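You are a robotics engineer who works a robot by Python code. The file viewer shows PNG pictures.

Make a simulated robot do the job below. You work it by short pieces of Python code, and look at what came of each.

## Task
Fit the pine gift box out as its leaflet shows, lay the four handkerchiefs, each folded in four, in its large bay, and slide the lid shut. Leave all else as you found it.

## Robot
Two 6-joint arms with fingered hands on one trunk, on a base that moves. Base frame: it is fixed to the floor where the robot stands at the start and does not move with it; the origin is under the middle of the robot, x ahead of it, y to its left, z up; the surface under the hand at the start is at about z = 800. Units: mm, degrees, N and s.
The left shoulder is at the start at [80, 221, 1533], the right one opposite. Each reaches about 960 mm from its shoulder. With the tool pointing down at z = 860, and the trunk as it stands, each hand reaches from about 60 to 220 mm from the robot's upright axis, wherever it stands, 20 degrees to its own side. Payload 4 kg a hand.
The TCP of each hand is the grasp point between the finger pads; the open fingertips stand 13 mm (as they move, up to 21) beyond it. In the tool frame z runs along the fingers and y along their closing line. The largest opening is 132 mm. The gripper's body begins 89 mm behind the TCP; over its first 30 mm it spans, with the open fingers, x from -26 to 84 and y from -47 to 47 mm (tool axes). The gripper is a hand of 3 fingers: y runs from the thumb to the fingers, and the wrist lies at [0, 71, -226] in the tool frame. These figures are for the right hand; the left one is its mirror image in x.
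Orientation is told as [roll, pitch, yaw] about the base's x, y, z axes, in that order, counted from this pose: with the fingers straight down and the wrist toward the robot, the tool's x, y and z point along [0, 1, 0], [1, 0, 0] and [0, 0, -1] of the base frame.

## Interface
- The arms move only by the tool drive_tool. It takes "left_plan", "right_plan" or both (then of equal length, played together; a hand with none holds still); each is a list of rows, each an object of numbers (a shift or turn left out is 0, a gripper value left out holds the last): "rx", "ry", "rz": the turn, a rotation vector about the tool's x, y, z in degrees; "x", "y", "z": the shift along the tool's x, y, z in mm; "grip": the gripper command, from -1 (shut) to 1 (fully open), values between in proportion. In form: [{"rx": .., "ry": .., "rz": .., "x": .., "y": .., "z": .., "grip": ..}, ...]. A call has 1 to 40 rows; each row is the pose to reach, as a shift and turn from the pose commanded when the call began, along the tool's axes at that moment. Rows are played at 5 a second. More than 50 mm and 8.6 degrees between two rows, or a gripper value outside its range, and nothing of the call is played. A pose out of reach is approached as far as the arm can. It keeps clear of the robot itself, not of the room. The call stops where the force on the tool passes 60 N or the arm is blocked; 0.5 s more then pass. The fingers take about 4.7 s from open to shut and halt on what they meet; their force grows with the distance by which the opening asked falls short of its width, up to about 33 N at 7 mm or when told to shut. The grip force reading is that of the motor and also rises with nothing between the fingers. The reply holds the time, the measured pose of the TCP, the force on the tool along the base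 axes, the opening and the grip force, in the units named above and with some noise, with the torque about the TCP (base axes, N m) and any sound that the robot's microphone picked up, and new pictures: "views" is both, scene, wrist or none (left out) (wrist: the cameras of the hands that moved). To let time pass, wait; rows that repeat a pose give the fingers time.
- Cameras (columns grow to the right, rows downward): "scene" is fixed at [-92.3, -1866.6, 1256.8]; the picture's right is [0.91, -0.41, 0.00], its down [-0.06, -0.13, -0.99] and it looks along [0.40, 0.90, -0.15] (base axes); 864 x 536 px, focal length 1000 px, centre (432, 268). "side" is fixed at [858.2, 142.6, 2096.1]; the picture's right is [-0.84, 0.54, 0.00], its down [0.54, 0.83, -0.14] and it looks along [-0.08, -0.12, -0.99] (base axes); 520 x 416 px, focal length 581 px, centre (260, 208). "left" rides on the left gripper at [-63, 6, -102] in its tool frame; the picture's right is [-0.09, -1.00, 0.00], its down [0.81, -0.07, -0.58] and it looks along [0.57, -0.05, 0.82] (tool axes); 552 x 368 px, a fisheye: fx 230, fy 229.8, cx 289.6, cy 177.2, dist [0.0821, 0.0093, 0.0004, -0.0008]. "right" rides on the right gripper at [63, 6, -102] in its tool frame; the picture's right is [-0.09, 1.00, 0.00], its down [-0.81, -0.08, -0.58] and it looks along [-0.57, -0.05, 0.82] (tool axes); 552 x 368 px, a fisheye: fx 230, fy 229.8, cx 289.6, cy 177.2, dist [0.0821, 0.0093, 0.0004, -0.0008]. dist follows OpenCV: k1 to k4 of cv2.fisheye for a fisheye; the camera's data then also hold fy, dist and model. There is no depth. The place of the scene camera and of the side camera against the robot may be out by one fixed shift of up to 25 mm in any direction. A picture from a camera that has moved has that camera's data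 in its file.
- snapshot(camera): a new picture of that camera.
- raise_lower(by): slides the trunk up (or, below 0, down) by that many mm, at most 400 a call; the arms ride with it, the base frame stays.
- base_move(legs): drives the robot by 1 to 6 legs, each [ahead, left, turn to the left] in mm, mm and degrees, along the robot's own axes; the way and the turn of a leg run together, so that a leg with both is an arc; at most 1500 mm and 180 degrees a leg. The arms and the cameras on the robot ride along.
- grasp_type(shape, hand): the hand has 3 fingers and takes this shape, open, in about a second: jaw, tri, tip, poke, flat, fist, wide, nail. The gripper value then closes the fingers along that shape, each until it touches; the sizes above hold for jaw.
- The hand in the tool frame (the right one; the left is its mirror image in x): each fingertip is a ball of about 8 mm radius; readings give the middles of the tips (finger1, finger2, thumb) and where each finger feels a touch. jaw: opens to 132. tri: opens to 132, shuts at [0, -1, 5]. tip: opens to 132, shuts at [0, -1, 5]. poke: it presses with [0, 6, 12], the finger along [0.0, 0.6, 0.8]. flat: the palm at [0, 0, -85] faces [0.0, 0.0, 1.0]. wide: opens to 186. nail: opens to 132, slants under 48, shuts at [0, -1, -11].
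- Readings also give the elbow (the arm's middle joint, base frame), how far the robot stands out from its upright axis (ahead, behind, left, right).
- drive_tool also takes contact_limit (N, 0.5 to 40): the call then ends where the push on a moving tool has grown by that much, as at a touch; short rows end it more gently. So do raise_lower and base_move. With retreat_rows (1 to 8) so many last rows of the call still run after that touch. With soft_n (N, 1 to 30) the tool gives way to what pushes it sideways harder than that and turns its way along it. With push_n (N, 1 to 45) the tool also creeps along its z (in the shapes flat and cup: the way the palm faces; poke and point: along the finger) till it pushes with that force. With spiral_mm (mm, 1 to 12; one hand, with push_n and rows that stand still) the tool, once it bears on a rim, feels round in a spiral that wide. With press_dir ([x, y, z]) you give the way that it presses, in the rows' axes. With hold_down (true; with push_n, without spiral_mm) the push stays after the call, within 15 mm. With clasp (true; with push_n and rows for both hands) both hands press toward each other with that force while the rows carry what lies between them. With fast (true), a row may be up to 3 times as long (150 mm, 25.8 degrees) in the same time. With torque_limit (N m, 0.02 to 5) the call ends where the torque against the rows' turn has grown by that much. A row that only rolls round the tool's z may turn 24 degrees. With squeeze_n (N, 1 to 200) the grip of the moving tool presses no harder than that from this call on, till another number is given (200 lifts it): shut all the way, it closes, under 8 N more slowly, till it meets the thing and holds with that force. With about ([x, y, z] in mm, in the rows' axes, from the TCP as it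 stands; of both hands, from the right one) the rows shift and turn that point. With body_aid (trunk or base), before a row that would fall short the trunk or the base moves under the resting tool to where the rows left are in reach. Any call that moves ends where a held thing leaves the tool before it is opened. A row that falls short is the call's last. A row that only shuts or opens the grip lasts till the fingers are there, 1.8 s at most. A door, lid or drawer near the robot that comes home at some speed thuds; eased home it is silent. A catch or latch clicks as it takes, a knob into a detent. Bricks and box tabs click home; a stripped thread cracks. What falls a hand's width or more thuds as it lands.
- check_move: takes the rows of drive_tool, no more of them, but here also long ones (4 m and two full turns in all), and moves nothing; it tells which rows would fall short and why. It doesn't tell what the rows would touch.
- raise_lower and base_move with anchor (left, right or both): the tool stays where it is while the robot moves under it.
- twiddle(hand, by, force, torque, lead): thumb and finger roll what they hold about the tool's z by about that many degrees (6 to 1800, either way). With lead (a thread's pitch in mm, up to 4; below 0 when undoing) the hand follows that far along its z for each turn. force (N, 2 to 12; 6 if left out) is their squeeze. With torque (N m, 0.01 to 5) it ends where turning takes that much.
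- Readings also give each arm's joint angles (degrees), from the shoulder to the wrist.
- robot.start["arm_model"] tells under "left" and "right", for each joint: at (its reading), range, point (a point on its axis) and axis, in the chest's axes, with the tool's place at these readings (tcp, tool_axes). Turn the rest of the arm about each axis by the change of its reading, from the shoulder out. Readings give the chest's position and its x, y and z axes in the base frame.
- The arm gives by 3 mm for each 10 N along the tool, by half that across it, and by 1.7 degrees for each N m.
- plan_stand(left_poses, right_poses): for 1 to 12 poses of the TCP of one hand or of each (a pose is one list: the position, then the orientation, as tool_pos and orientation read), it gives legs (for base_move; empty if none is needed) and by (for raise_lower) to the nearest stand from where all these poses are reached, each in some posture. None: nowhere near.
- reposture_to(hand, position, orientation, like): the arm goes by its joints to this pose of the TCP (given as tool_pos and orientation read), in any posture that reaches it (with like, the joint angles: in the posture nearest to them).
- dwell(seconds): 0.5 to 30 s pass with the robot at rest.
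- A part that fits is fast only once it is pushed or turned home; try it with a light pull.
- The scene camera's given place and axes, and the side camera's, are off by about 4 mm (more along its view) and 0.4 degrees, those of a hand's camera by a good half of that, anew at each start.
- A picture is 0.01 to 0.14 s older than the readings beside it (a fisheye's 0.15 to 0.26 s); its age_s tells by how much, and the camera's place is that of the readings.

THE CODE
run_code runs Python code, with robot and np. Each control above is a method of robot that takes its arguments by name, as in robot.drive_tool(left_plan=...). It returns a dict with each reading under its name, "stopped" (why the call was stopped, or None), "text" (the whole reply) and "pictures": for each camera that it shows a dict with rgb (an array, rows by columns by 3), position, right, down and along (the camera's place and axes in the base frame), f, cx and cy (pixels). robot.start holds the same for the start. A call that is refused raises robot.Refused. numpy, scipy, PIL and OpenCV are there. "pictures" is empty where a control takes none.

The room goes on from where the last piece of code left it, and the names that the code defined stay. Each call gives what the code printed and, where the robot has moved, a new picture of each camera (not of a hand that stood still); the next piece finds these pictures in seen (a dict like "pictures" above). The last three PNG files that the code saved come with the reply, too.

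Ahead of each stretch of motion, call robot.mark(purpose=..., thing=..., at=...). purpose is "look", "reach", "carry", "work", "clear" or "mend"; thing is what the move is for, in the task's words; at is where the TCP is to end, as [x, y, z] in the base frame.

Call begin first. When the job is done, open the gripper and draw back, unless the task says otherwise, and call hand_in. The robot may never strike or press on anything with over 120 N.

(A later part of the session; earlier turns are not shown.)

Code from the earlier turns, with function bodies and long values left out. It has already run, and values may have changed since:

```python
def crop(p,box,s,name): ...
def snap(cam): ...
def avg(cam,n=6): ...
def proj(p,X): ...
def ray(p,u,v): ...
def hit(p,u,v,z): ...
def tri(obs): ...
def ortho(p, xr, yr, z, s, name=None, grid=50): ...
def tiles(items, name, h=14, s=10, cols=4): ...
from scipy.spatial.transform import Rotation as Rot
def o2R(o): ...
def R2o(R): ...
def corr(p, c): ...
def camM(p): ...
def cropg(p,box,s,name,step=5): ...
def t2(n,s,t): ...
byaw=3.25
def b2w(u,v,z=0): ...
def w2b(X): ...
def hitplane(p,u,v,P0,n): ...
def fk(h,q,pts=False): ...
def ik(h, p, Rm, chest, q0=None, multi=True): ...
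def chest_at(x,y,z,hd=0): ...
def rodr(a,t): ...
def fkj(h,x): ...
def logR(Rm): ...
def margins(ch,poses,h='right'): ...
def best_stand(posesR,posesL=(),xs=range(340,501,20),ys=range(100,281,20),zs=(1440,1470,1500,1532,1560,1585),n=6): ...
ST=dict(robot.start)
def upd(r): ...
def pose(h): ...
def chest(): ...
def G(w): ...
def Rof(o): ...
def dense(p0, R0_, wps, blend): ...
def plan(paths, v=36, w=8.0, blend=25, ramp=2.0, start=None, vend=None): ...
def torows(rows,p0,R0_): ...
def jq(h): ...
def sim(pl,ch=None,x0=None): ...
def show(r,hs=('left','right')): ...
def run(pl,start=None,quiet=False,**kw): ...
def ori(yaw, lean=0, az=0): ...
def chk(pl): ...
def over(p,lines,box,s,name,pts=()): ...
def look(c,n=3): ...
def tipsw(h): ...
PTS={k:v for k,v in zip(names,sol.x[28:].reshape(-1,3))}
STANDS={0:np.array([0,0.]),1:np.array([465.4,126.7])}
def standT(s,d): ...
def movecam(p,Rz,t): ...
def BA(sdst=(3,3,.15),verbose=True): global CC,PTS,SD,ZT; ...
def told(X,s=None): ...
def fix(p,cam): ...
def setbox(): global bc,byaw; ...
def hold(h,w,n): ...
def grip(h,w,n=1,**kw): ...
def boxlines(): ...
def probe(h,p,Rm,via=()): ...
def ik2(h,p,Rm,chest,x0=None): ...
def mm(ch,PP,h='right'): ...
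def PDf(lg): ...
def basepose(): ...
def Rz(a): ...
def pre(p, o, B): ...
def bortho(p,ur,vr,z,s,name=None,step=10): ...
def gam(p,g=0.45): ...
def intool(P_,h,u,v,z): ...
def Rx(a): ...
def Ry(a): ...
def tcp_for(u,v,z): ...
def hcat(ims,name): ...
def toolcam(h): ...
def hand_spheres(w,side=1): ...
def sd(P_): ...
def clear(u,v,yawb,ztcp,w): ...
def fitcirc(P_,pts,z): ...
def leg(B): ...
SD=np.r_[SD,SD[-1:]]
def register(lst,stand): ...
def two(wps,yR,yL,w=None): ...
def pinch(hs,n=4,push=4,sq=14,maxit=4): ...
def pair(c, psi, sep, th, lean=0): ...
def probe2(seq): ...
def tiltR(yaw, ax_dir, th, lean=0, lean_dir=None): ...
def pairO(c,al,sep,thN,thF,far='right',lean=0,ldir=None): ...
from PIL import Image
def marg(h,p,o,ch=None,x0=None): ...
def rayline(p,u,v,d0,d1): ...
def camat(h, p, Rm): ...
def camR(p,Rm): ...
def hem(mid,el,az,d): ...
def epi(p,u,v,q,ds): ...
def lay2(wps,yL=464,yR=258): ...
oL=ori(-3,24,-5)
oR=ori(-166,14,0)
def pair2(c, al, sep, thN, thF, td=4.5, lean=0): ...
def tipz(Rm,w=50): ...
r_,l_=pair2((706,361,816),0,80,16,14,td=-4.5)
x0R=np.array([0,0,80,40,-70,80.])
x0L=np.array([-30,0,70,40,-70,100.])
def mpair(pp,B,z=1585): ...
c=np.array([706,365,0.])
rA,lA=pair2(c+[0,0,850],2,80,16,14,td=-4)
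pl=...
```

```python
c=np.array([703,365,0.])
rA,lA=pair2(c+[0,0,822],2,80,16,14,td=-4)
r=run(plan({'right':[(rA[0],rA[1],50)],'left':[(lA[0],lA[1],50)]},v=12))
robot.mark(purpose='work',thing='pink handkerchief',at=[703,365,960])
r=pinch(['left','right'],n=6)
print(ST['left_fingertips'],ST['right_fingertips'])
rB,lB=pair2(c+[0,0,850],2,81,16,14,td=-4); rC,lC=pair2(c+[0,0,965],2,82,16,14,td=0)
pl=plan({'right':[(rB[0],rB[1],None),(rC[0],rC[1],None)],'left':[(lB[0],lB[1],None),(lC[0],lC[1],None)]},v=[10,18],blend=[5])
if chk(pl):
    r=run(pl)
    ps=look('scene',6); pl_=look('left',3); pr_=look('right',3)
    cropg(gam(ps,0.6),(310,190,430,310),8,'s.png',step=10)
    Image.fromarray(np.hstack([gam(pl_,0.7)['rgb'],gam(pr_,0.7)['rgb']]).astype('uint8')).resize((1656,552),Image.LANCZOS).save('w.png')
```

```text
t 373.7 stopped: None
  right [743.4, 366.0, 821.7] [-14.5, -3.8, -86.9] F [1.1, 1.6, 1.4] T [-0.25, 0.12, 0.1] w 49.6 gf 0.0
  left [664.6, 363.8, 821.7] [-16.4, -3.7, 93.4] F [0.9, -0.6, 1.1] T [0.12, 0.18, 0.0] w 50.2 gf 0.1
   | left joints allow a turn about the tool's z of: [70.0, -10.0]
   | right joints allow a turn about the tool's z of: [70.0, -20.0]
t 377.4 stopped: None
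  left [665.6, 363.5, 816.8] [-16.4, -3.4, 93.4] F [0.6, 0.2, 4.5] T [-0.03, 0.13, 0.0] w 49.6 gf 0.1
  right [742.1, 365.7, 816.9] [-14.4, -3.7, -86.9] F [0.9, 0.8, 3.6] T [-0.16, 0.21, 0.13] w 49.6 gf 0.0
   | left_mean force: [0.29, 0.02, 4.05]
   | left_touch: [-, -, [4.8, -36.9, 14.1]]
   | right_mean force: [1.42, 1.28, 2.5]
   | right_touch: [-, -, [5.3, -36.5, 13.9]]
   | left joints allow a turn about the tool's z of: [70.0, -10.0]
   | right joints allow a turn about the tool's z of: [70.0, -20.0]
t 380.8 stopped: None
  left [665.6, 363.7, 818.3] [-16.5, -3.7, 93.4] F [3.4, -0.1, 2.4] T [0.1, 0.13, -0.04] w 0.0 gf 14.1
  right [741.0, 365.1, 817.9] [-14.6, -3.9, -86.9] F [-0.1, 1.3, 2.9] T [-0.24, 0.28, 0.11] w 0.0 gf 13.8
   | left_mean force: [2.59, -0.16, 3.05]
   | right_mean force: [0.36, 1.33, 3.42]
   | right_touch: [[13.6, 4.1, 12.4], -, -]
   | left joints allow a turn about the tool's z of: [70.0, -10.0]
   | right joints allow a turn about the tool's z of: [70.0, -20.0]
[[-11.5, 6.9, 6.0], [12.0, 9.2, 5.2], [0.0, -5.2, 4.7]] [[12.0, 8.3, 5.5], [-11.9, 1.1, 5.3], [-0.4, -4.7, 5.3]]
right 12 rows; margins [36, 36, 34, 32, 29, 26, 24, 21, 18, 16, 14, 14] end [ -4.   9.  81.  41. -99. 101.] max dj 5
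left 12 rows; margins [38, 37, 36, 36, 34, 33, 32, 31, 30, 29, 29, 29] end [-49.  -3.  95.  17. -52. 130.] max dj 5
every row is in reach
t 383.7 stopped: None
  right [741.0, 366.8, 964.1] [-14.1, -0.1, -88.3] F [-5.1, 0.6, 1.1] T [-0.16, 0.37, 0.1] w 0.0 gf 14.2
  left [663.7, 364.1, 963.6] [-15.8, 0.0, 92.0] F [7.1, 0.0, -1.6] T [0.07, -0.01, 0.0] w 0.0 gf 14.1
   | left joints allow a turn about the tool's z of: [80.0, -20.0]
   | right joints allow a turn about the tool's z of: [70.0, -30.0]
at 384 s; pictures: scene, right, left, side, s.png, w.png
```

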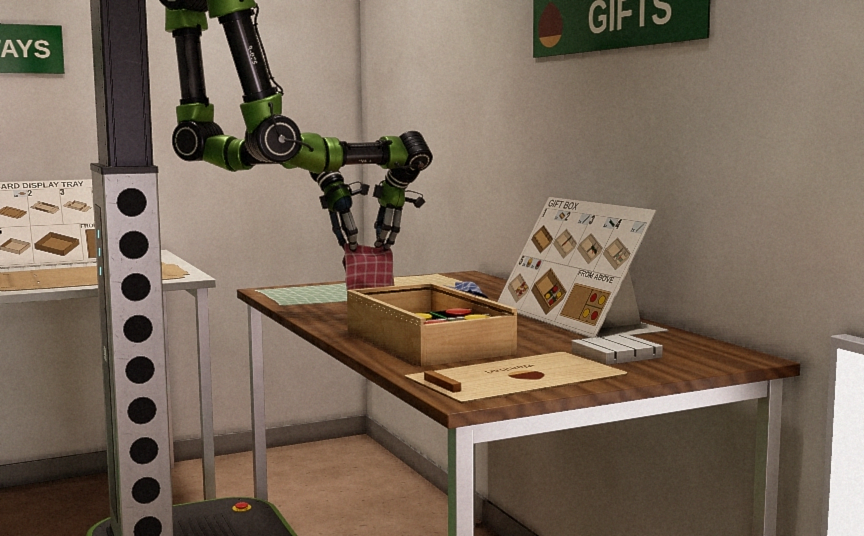

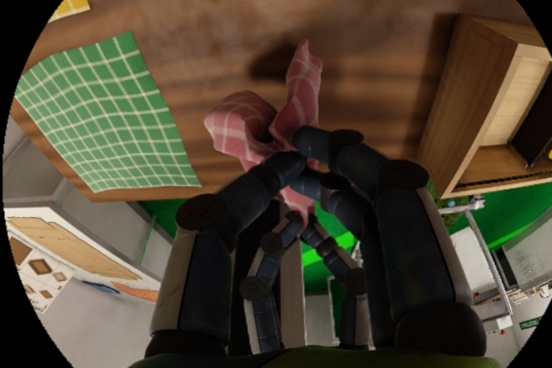

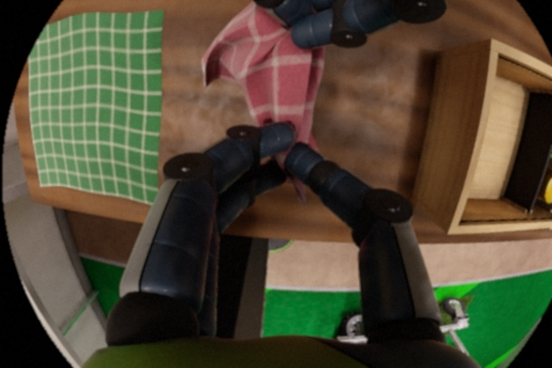

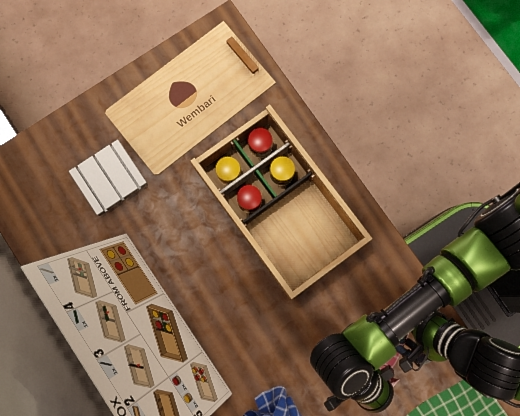

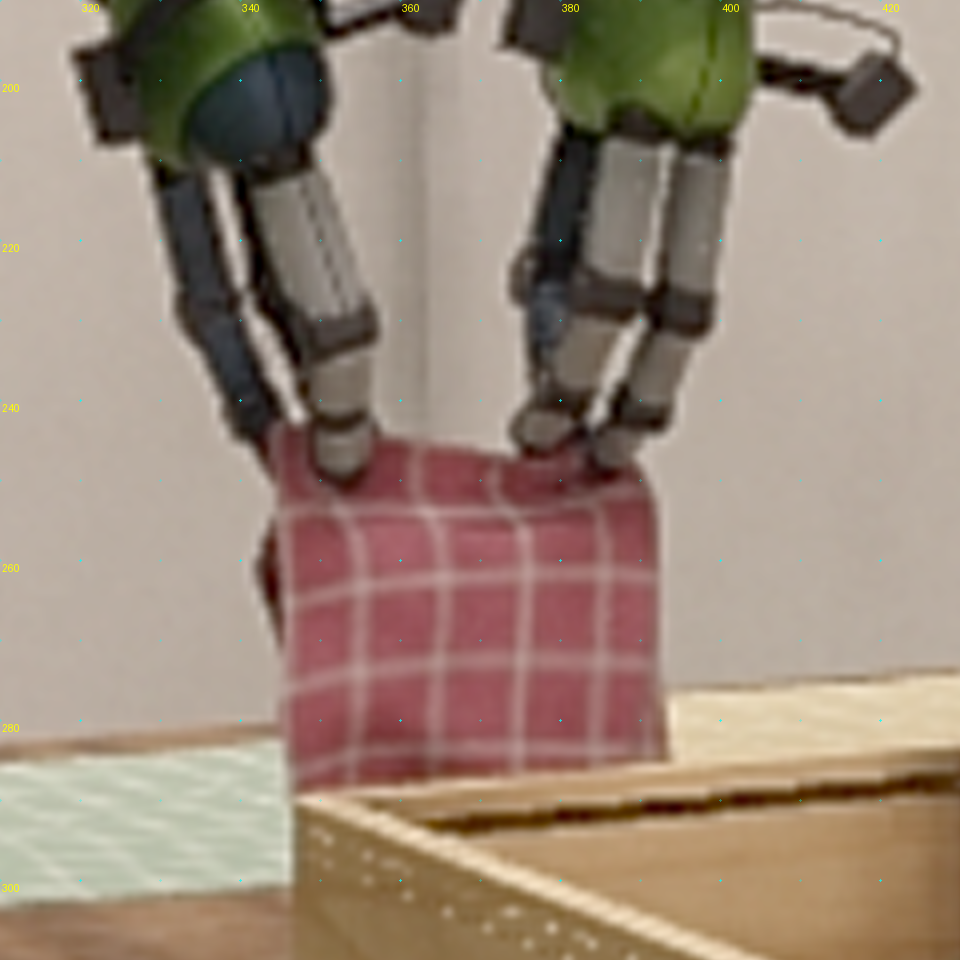

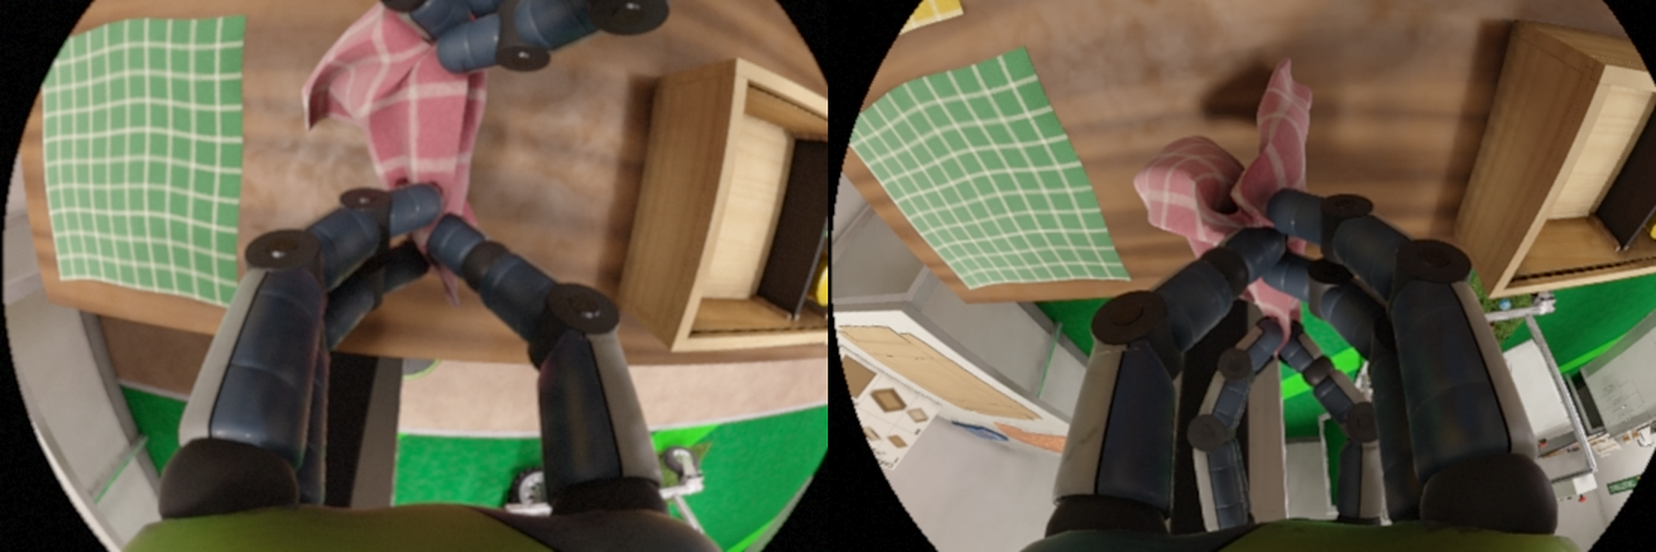

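```python
robot.mark(purpose='carry',thing='pink handkerchief',at=[700,365,1035])
rC,lC=pair2((703,365,1035),3,76.5,17,15,td=0)
pl=plan({'right':[(rC[0],rC[1],None)],'left':[(lC[0],lC[1],None)]},v=18)
if chk(pl):
    r=run(pl)
    ps=look('scene',8); pl_=look('left',5); pr_=look('right',5)
    cropg(gam(ps,0.6),(320,195,420,285),10,'s.png',step=10)
    a=cropg(gam(pl_,0.6),(180,0,360,215),4.3,None,step=10); b=cropg(gam(pr_,0.6),(180,25,360,240),4.3,None,step=10); hcat([a,b],'w.png')
```

```text
right 6 rows; margins [13, 11, 9, 6, 5, 4] end [  -5.    9.   92.   43. -109.  109.] max dj 3
left 6 rows; margins [29, 29, 29, 29, 29, 29] end [-50.  -3. 106.  14. -62. 135.] max dj 3
every row is in reach
t 386.1 stopped: None
  right [742.2, 366.9, 1035.3] [-14.7, 0.2, -86.9] F [-4.5, 0.4, 0.7] T [-0.13, 0.29, 0.08] w 0.0 gf 13.6
  left [665.0, 363.1, 1034.6] [-17.1, 0.0, 92.6] F [6.7, -0.1, -1.2] T [0.09, 0.11, -0.02] w 0.0 gf 14.5
   | left joints allow a turn about the tool's z of: [80.0, -20.0]
   | right joints allow a turn about the tool's z of: [70.0, -10.0]
at 386 s; pictures: scene, right, left, side, s.png, w.png
```

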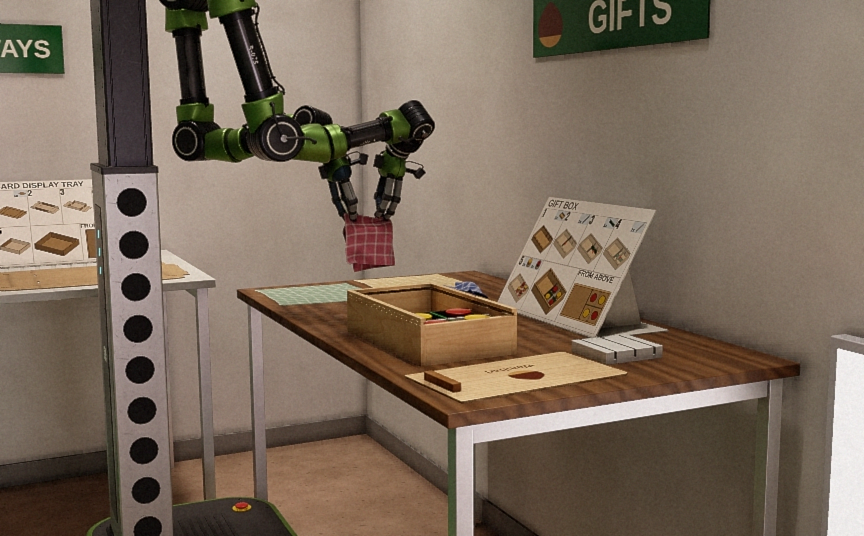

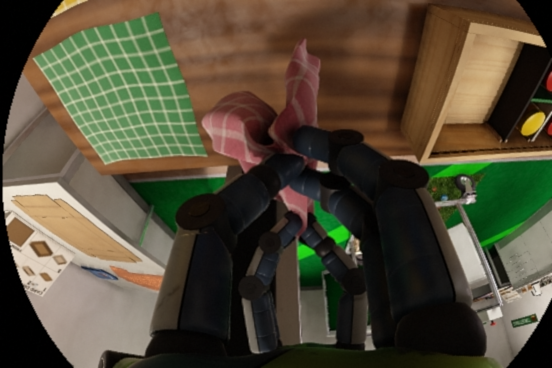

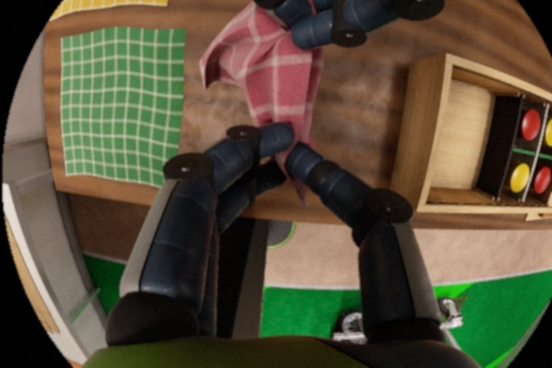

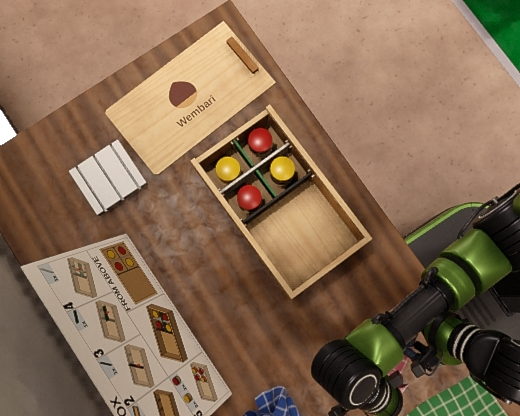

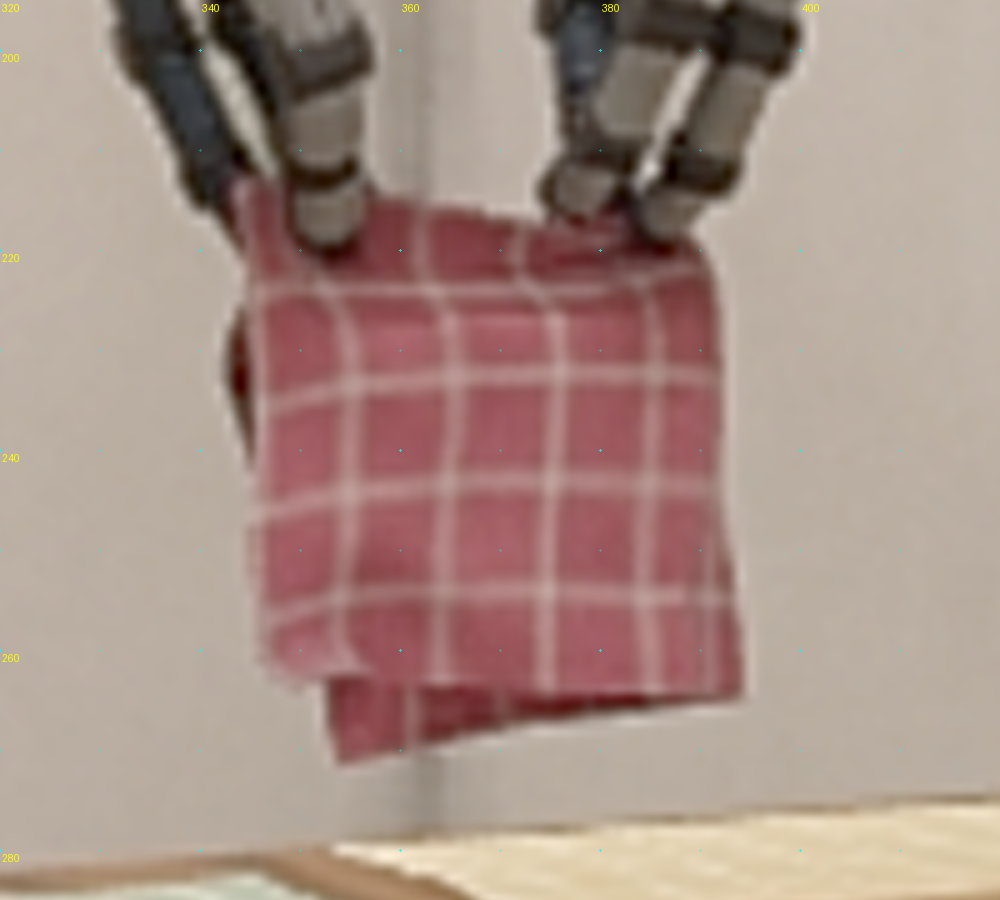

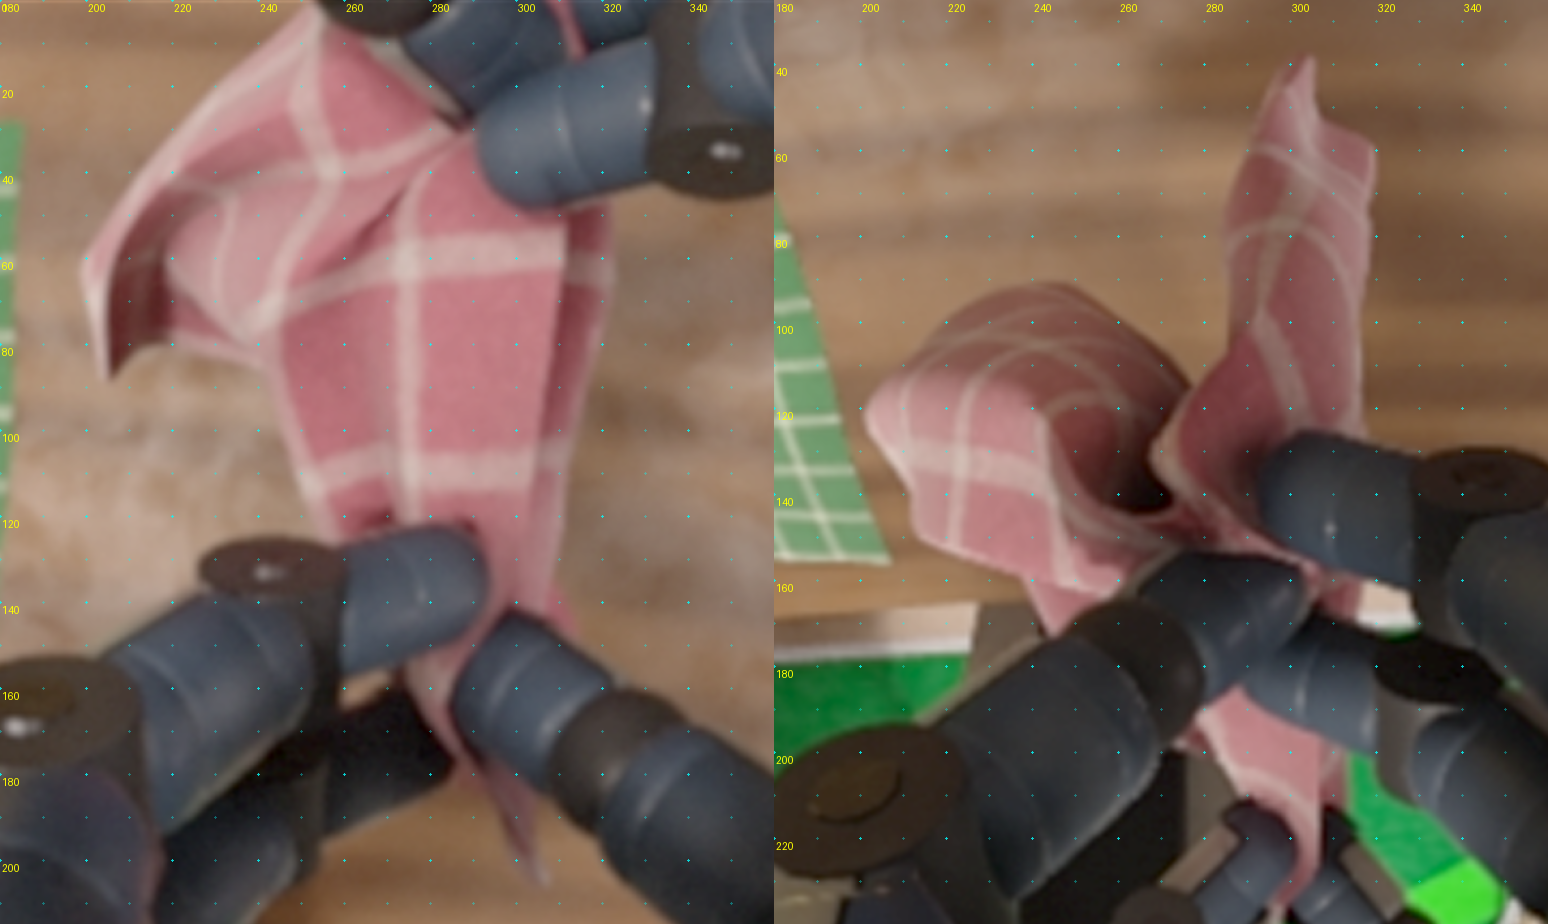

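```python
def nudge(d,n=2,**kw):
    pl={}
    for h,v in d.items():
        p0,R0=pose(h); t=R0.T@np.asarray(v,float)
        pl[h+'_plan']=[{'x':float(t[0]*k/n),'y':float(t[1]*k/n),'z':float(t[2]*k/n)} for k in range(1,n+1)]
    r=upd(robot.drive_tool(**pl,**kw)); show(r,list(d)); return r
r=nudge({'left':(2.6,0,0),'right':(-2.6,0,0)},n=1)
pl_=look('left',3); pr_=look('right',3)
a=cropg(gam(pl_,0.6),(180,0,360,215),4.3,None,step=10); b=cropg(gam(pr_,0.6),(180,25,360,240),4.3,None,step=10); hcat([a,b],'w.png')
```

```text
t 386.8 stopped: None
  left [666.2, 362.7, 1034.7] [-16.9, -0.1, 92.6] F [2.3, -0.4, -0.4] T [0.07, 0.14, -0.02] w 0.0 gf 5.7
  right [741.6, 367.2, 1035.8] [-14.5, 0.2, -86.9] F [0.4, 0.4, -0.1] T [-0.05, 0.31, 0.08] w 0.0 gf 6.4
   | left joints allow a turn about the tool's z of: [80.0, -20.0]
   | right joints allow a turn about the tool's z of: [70.0, -10.0]
at 388 s; pictures: scene, side, w.png
```

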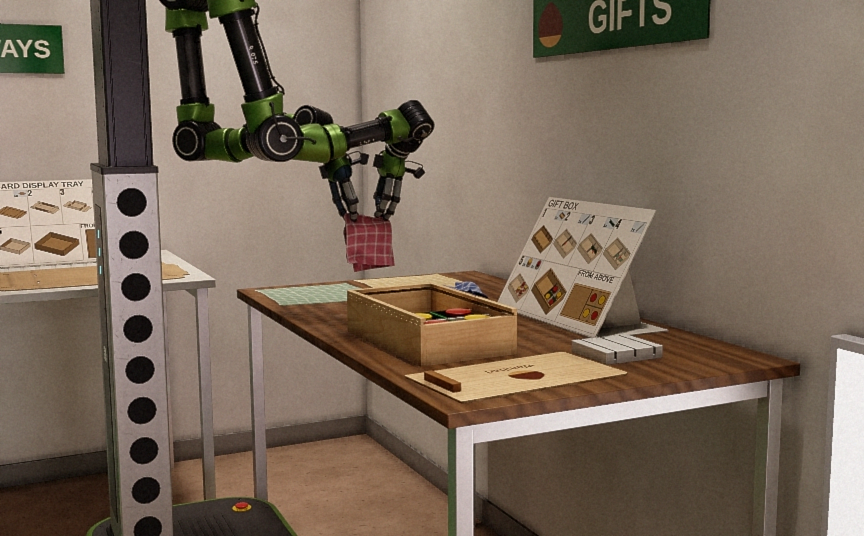

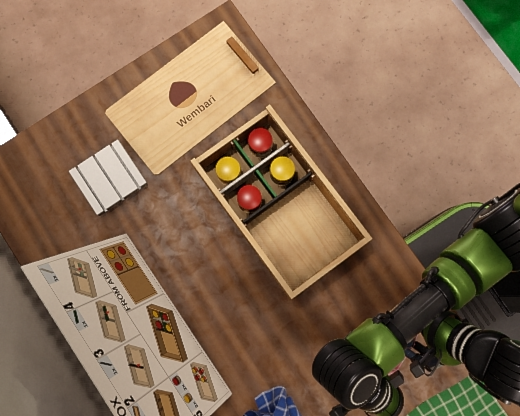

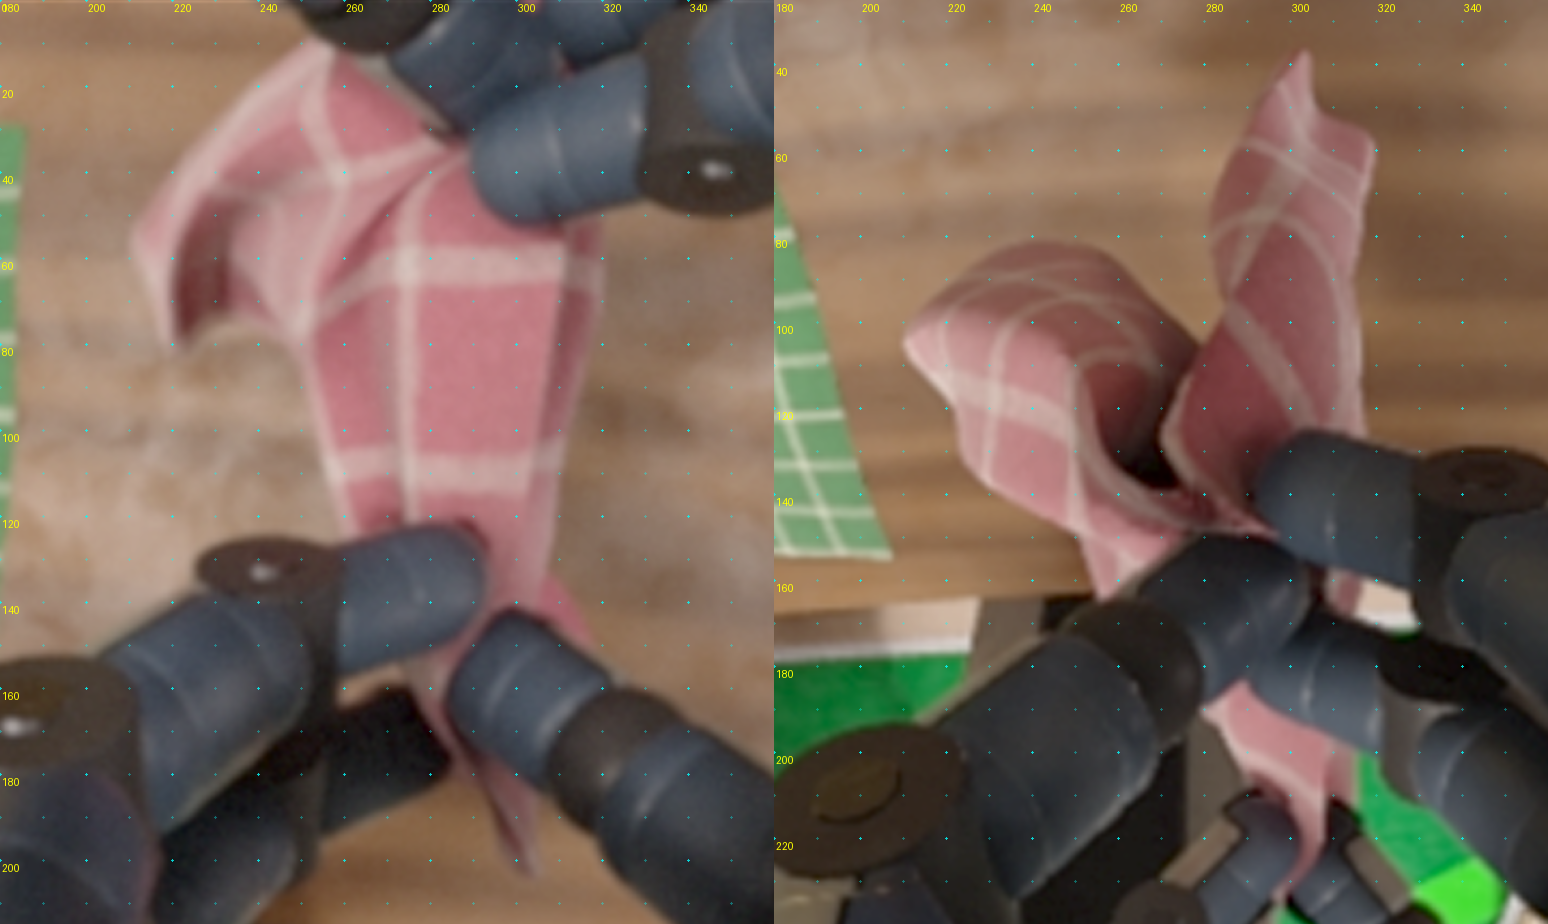

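```python
pl_=look('left',8); pr_=look('right',8); ps=look('scene',6)
def epi2(p,u,v,q,ds):
    w=ray(p,u,v); w=w/np.linalg.norm(w); o=np.asarray(p['position'])
    for d in ds: X=o+w*d; print('  ',d,X.round(),proj(q,X).round(1),proj(ps,X).round(1))
for uv in [(220,82),(208,55),(228,43),(257,42)]:
    print(uv); epi2(pl_,*uv,pr_,(130,160,190,220,250))
a=cropg(gam(pl_,0.55),(195,0,300,110),8.5,None,step=5); b=cropg(gam(pr_,0.55),(195,70,300,180),8.5,None,step=5); hcat([a,b],'w.png')
print(ST['left_finger_force'],ST['right_finger_force'])
```

```text
(220, 82)
   130 [ 703.  404. 1027.] [240.4 195.5] [359.5 216.1]
   160 [705. 413. 998.] [233.9 163.6] [359.2 227.7]
   190 [707. 421. 969.] [229.1 137.8] [359.  239.1]
   220 [708. 429. 940.] [225.5 117. ] [358.8 250.4]
   250 [710. 437. 911.] [222.7 100.1] [358.6 261.6]
(208, 55)
   130 [ 716.  411. 1030.] [224.9 188.4] [363.6 214.1]
   160 [ 721.  421. 1003.] [216.5 152.9] [364.4 225.1]
   190 [726. 431. 975.] [210.3 124.3] [365.1 236. ]
   220 [731. 441. 947.] [205.6 101.2] [365.8 246.7]
   250 [736. 450. 919.] [202.1  82.5] [366.4 257.4]
(228, 43)
   130 [ 723.  402. 1029.] [237.3 178.8] [367.8 214.9]
   160 [ 730.  410. 1001.] [230.  140.7] [369.5 226.1]
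   190 [737. 417. 973.] [224.7 110. ] [371.1 237.2]
   220 [743. 425. 944.] [220.8  85.4] [372.7 248.2]
   250 [750. 432. 916.] [217.9  65.6] [374.3 259. ]
(257, 42)
   130 [ 726.  387. 1027.] [260.7 172.3] [370.9 216.4]
   160 [733. 392. 998.] [256. 133.] [373.2 228. ]
   190 [740. 396. 969.] [252.6 101.4] [375.5 239.5]
   220 [747. 400. 940.] [250.   76.2] [377.8 250.9]
   250 [754. 404. 911.] [248.   55.9] [380.1 262.2]
5.7 6.4
at 388 s; pictures: w.png
```

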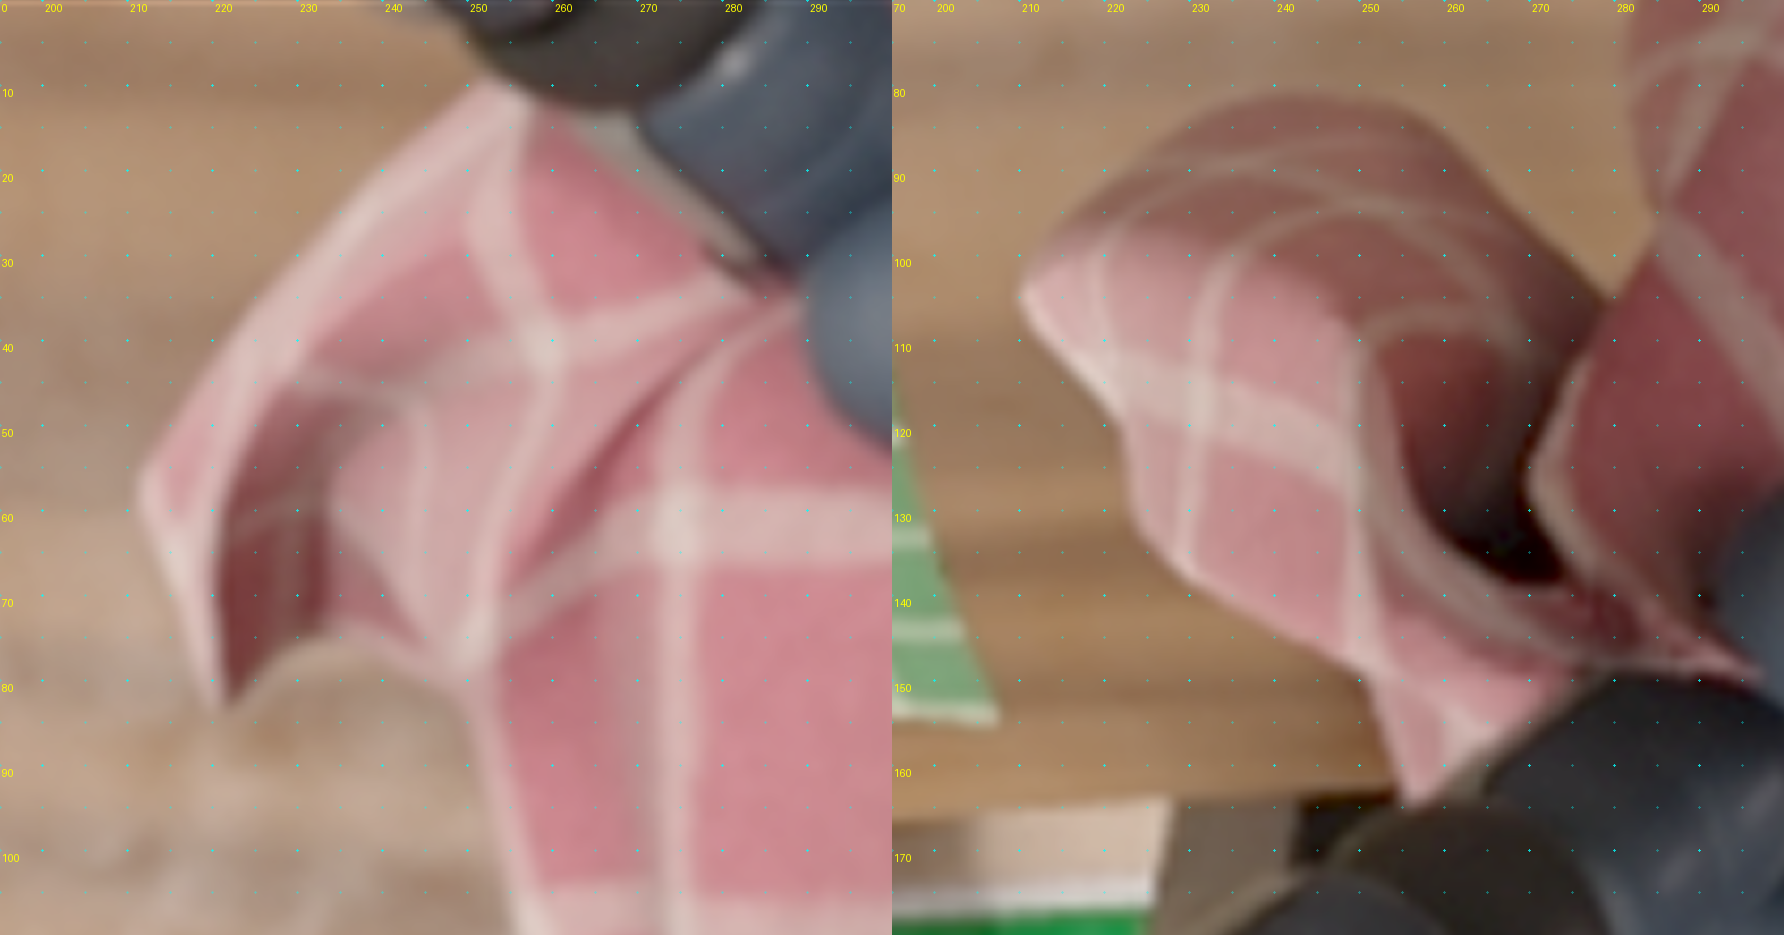

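```python
robot.mark(purpose='carry',thing='pink handkerchief',at=[703,85,1035])
r=upd(robot.base_move(legs=[leg([286,204,0])])); show(r,['left','right']); print(basepose())
STANDS[4]=basepose()[:2]; SD=np.r_[SD,SD[-1:]]; CUR=4; 
print(SD, {k:np.round(v,1) for k,v in PTS.items()})
try: setbox()
except Exception as e: print(e)
pl_=look('left',5); pr_=look('right',5)
a=over(gam(pl_,0.7),boxlines(),np.array((0,0,552,368)),1.7,None); b=over(gam(pr_,0.7),boxlines(),np.array((0,0,552,368)),1.7,None); hcat([a,b],'w.png')
for k in ['boxFL','boxNL','boxFR','boxNR']:
    if k in PTS: print(k,proj(pl_,told(PTS[k])).round(1),proj(pr_,told(PTS[k])).round(1))
```

```text
t 390.4 stopped: None
  left [672.8, 81.6, 1035.2] [-16.9, -0.1, 93.6] F [1.7, -0.6, -0.1] T [0.1, 0.14, -0.02] w 0.0 gf 6.6
  right [747.7, 86.0, 1035.4] [-14.5, 0.3, -86.4] F [0.5, 1.7, 0.6] T [-0.26, 0.2, 0.12] w 0.0 gf 5.8
[288.9 206.5   0.7]
[[ 0.    0.    0.  ]
 [-3.15 -1.16 -0.12]
 [ 2.47 -0.07  0.02]
 [-2.17 -0.21  0.13]
 [-2.17 -0.21  0.13]] {'lidNL': array([ 546.3, -248.4,  804.7]), 'lidNR': array([ 567.1, -444.1,  805. ]), 'tabNR': array([ 524.6, -484. ,  799.3]), 'tabNL': array([491.5, 834.4, 799.6]), 'pinkNR': array([538.6, 240.8, 801.2]), 'pinkNL': array([536.1, 502.6, 801.4]), 'pinkFR': array([802.3, 240. , 800.5]), 'greenNR': array([532.1, 532.5, 801.4]), 'boxNR': array([ 604.8, -189. ,  891.5]), 'boxFR': array([ 814.6, -175.7,  891.4]), 'boxNL': array([584.2, 172.1, 891.8]), 'bL': array([ 940.9, -173.7,  866.4]), 'bR': array([ 944.7, -357.3,  866.9]), 'gL': array([ 988.1, -184.9,  865.3]), 'gR': array([ 990.1, -340.4,  866.8]), 'wL': array([1031.9, -169.2,  866.2]), 'wR': array([1035.2, -355.3,  867.6]), 'rackNR': array([ 924.8, -325.1,  823.8]), 'rackNL': array([ 922.6, -204.4,  823.9]), 'leafBL': array([1009.5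,  285.5,  801. ]), 'boxFL': array([794.2, 185.1, 891.5]), 'idot': array([ 691.2, -303.6,  804.8]), 'ibase': array([ 689.3, -286.9,  805.2]), 'jr2': array([1108.3, -276.4,  861.1]), 'jy2': array([1141. , -191. ,  861.1]), 'ribGF': array([ 716.5, -167.2,  863.7]), 'ribGN': array([ 702.2, -167.4,  865.1]), 'ribBFr': array([790.9, -14.6, 864.1])}
box [701.1   -2.62] 3.205416844471551 3.466540467245 3.118375636880401 210.3286134852634 361.53636333137683
boxFL [212.3  10.3] [182.9  19.7]
boxNL [205.6 190.1] [235.2 170.4]
boxFR [492.8  64.8] [526.3  24.5]
boxNR [459.9 208.6] [462.7 156.1]
at 391 s; pictures: scene, right, left, side, w.png
```

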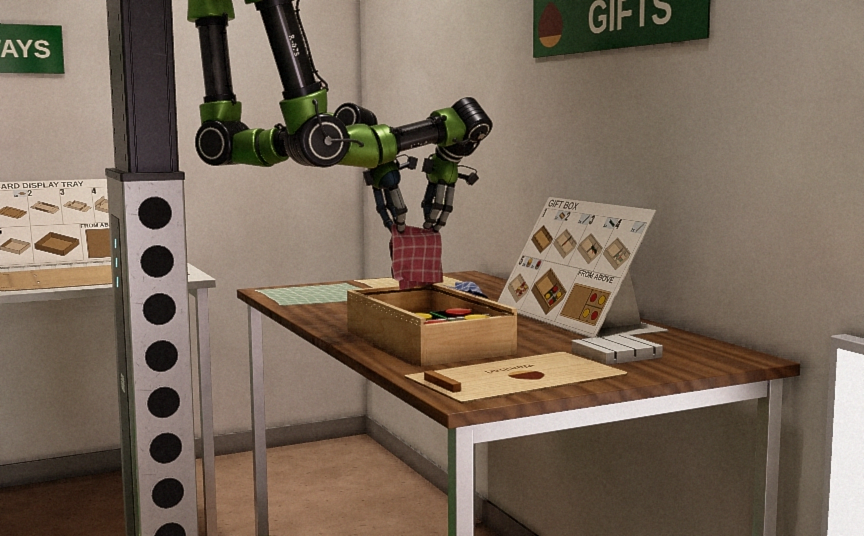

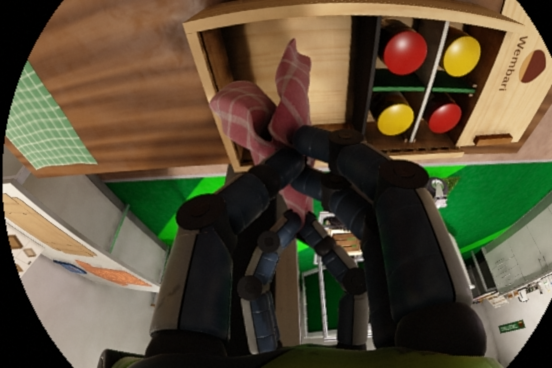

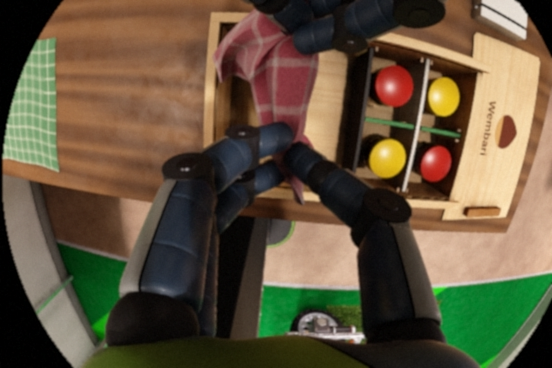

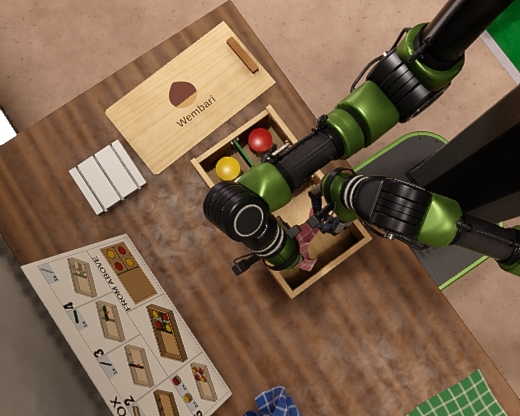

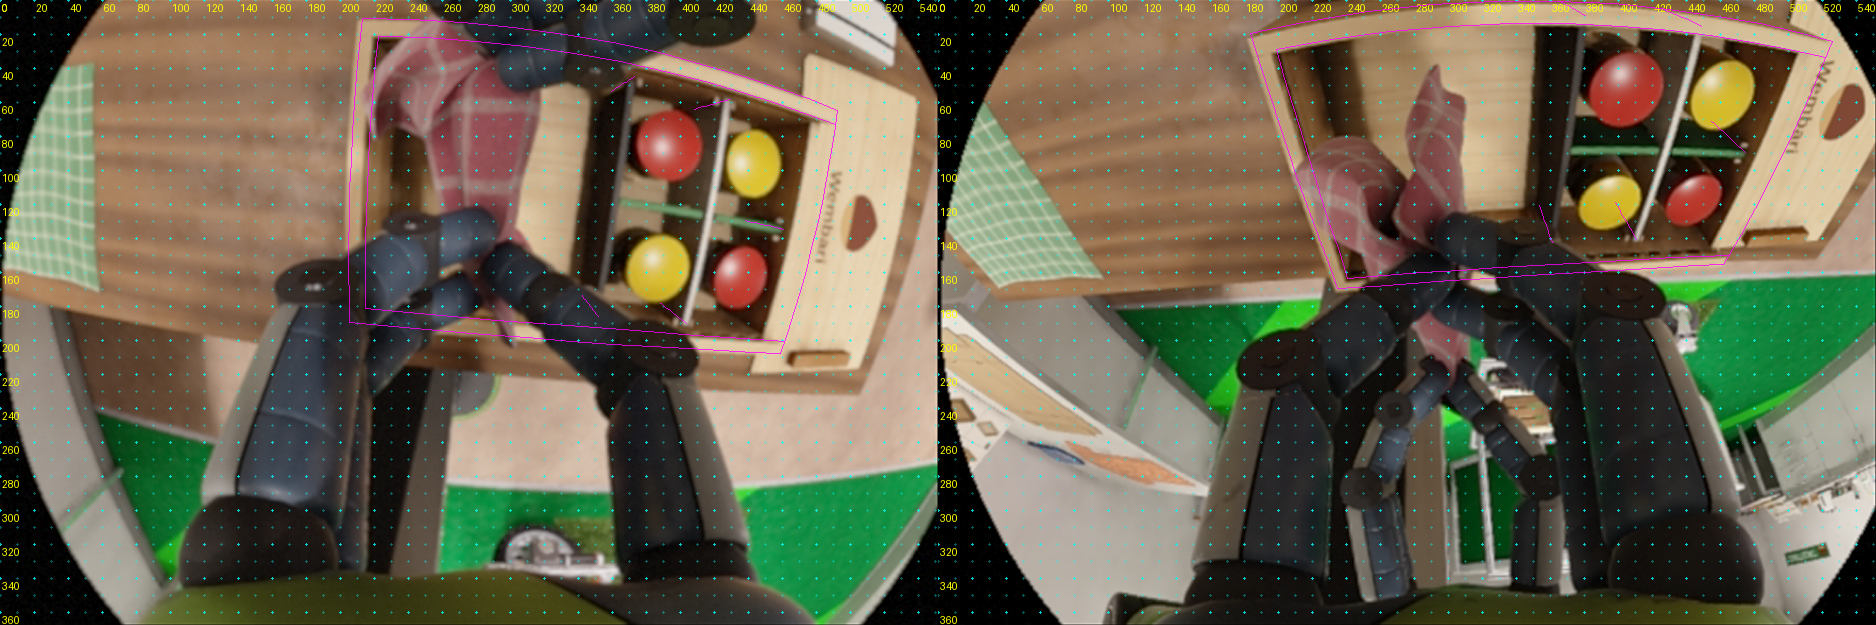

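```python
def boxpath(wps,sep,thN=17,thF=14.5,w=None):
    P=[pair2(b2w(u,v,z),byaw,sep,thN,thF,td=0,lean=ln) for u,v,z,ln in wps]
    return {'right':[(p[0][0],p[0][1],w) for p in P],'left':[(p[1][0],p[1][1],w) for p in P]}
print(w2b(pose('left')[0]),w2b(pose('right')[0]))
tt=pair2((0,0,0),0,80,0,0,td=0,lean=10); print(tt[0][1][:,2],tt[1][1][:,2])
pl=plan(boxpath([(14,88,955,0),(-6,136,950,0)],75),v=[18,10],blend=[12])
if chk(pl):
    robot.mark(purpose='carry',thing='pink handkerchief',at=b2w(0,38,832).tolist())
    r=run(pl,contact_limit=None) if False else run(pl)
    pl_=look('left',3); pr_=look('right',3)
    a=cropg(gam(pl_,0.5),(150,0,400,230),3.7,None,step=10); b=cropg(gam(pr_,0.5),(150,0,400,230),3.7,None,step=10); hcat([a,b],'w.png')
```

```text
[ -23.55   85.67 1035.2 ] [  51.48   85.88 1035.4 ]
[ 0.    0.17 -0.98] [ 0.    0.17 -0.98]
right 12 rows; margins [5, 6, 8, 11, 13, 15, 16, 17, 17, 18, 19, 19] end [-11.   7.  81.  42. -94. 105.] max dj 3
left 12 rows; margins [29, 29, 29, 29, 29, 28, 27, 25, 24, 23, 22, 21] end [-47. -11. 100.  19. -50. 126.] max dj 3
every row is in reach
t 393.3 stopped: None
  right [725.0, 136.4, 949.9] [-14.6, -0.1, -86.8] F [1.3, 1.0, 0.4] T [-0.15, 0.33, 0.1] w 0.0 gf 5.7
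  left [650.1, 131.6, 949.9] [-17.2, 0.1, 93.1] F [1.6, -0.9, 0.0] T [0.16, 0.12, 0.01] w 0.0 gf 6.2
   | left joints allow a turn about the tool's z of: [90.0, -20.0]
   | right joints allow a turn about the tool's z of: [60.0, -40.0]
at 394 s; pictures: scene, right, left, side, w.png
```

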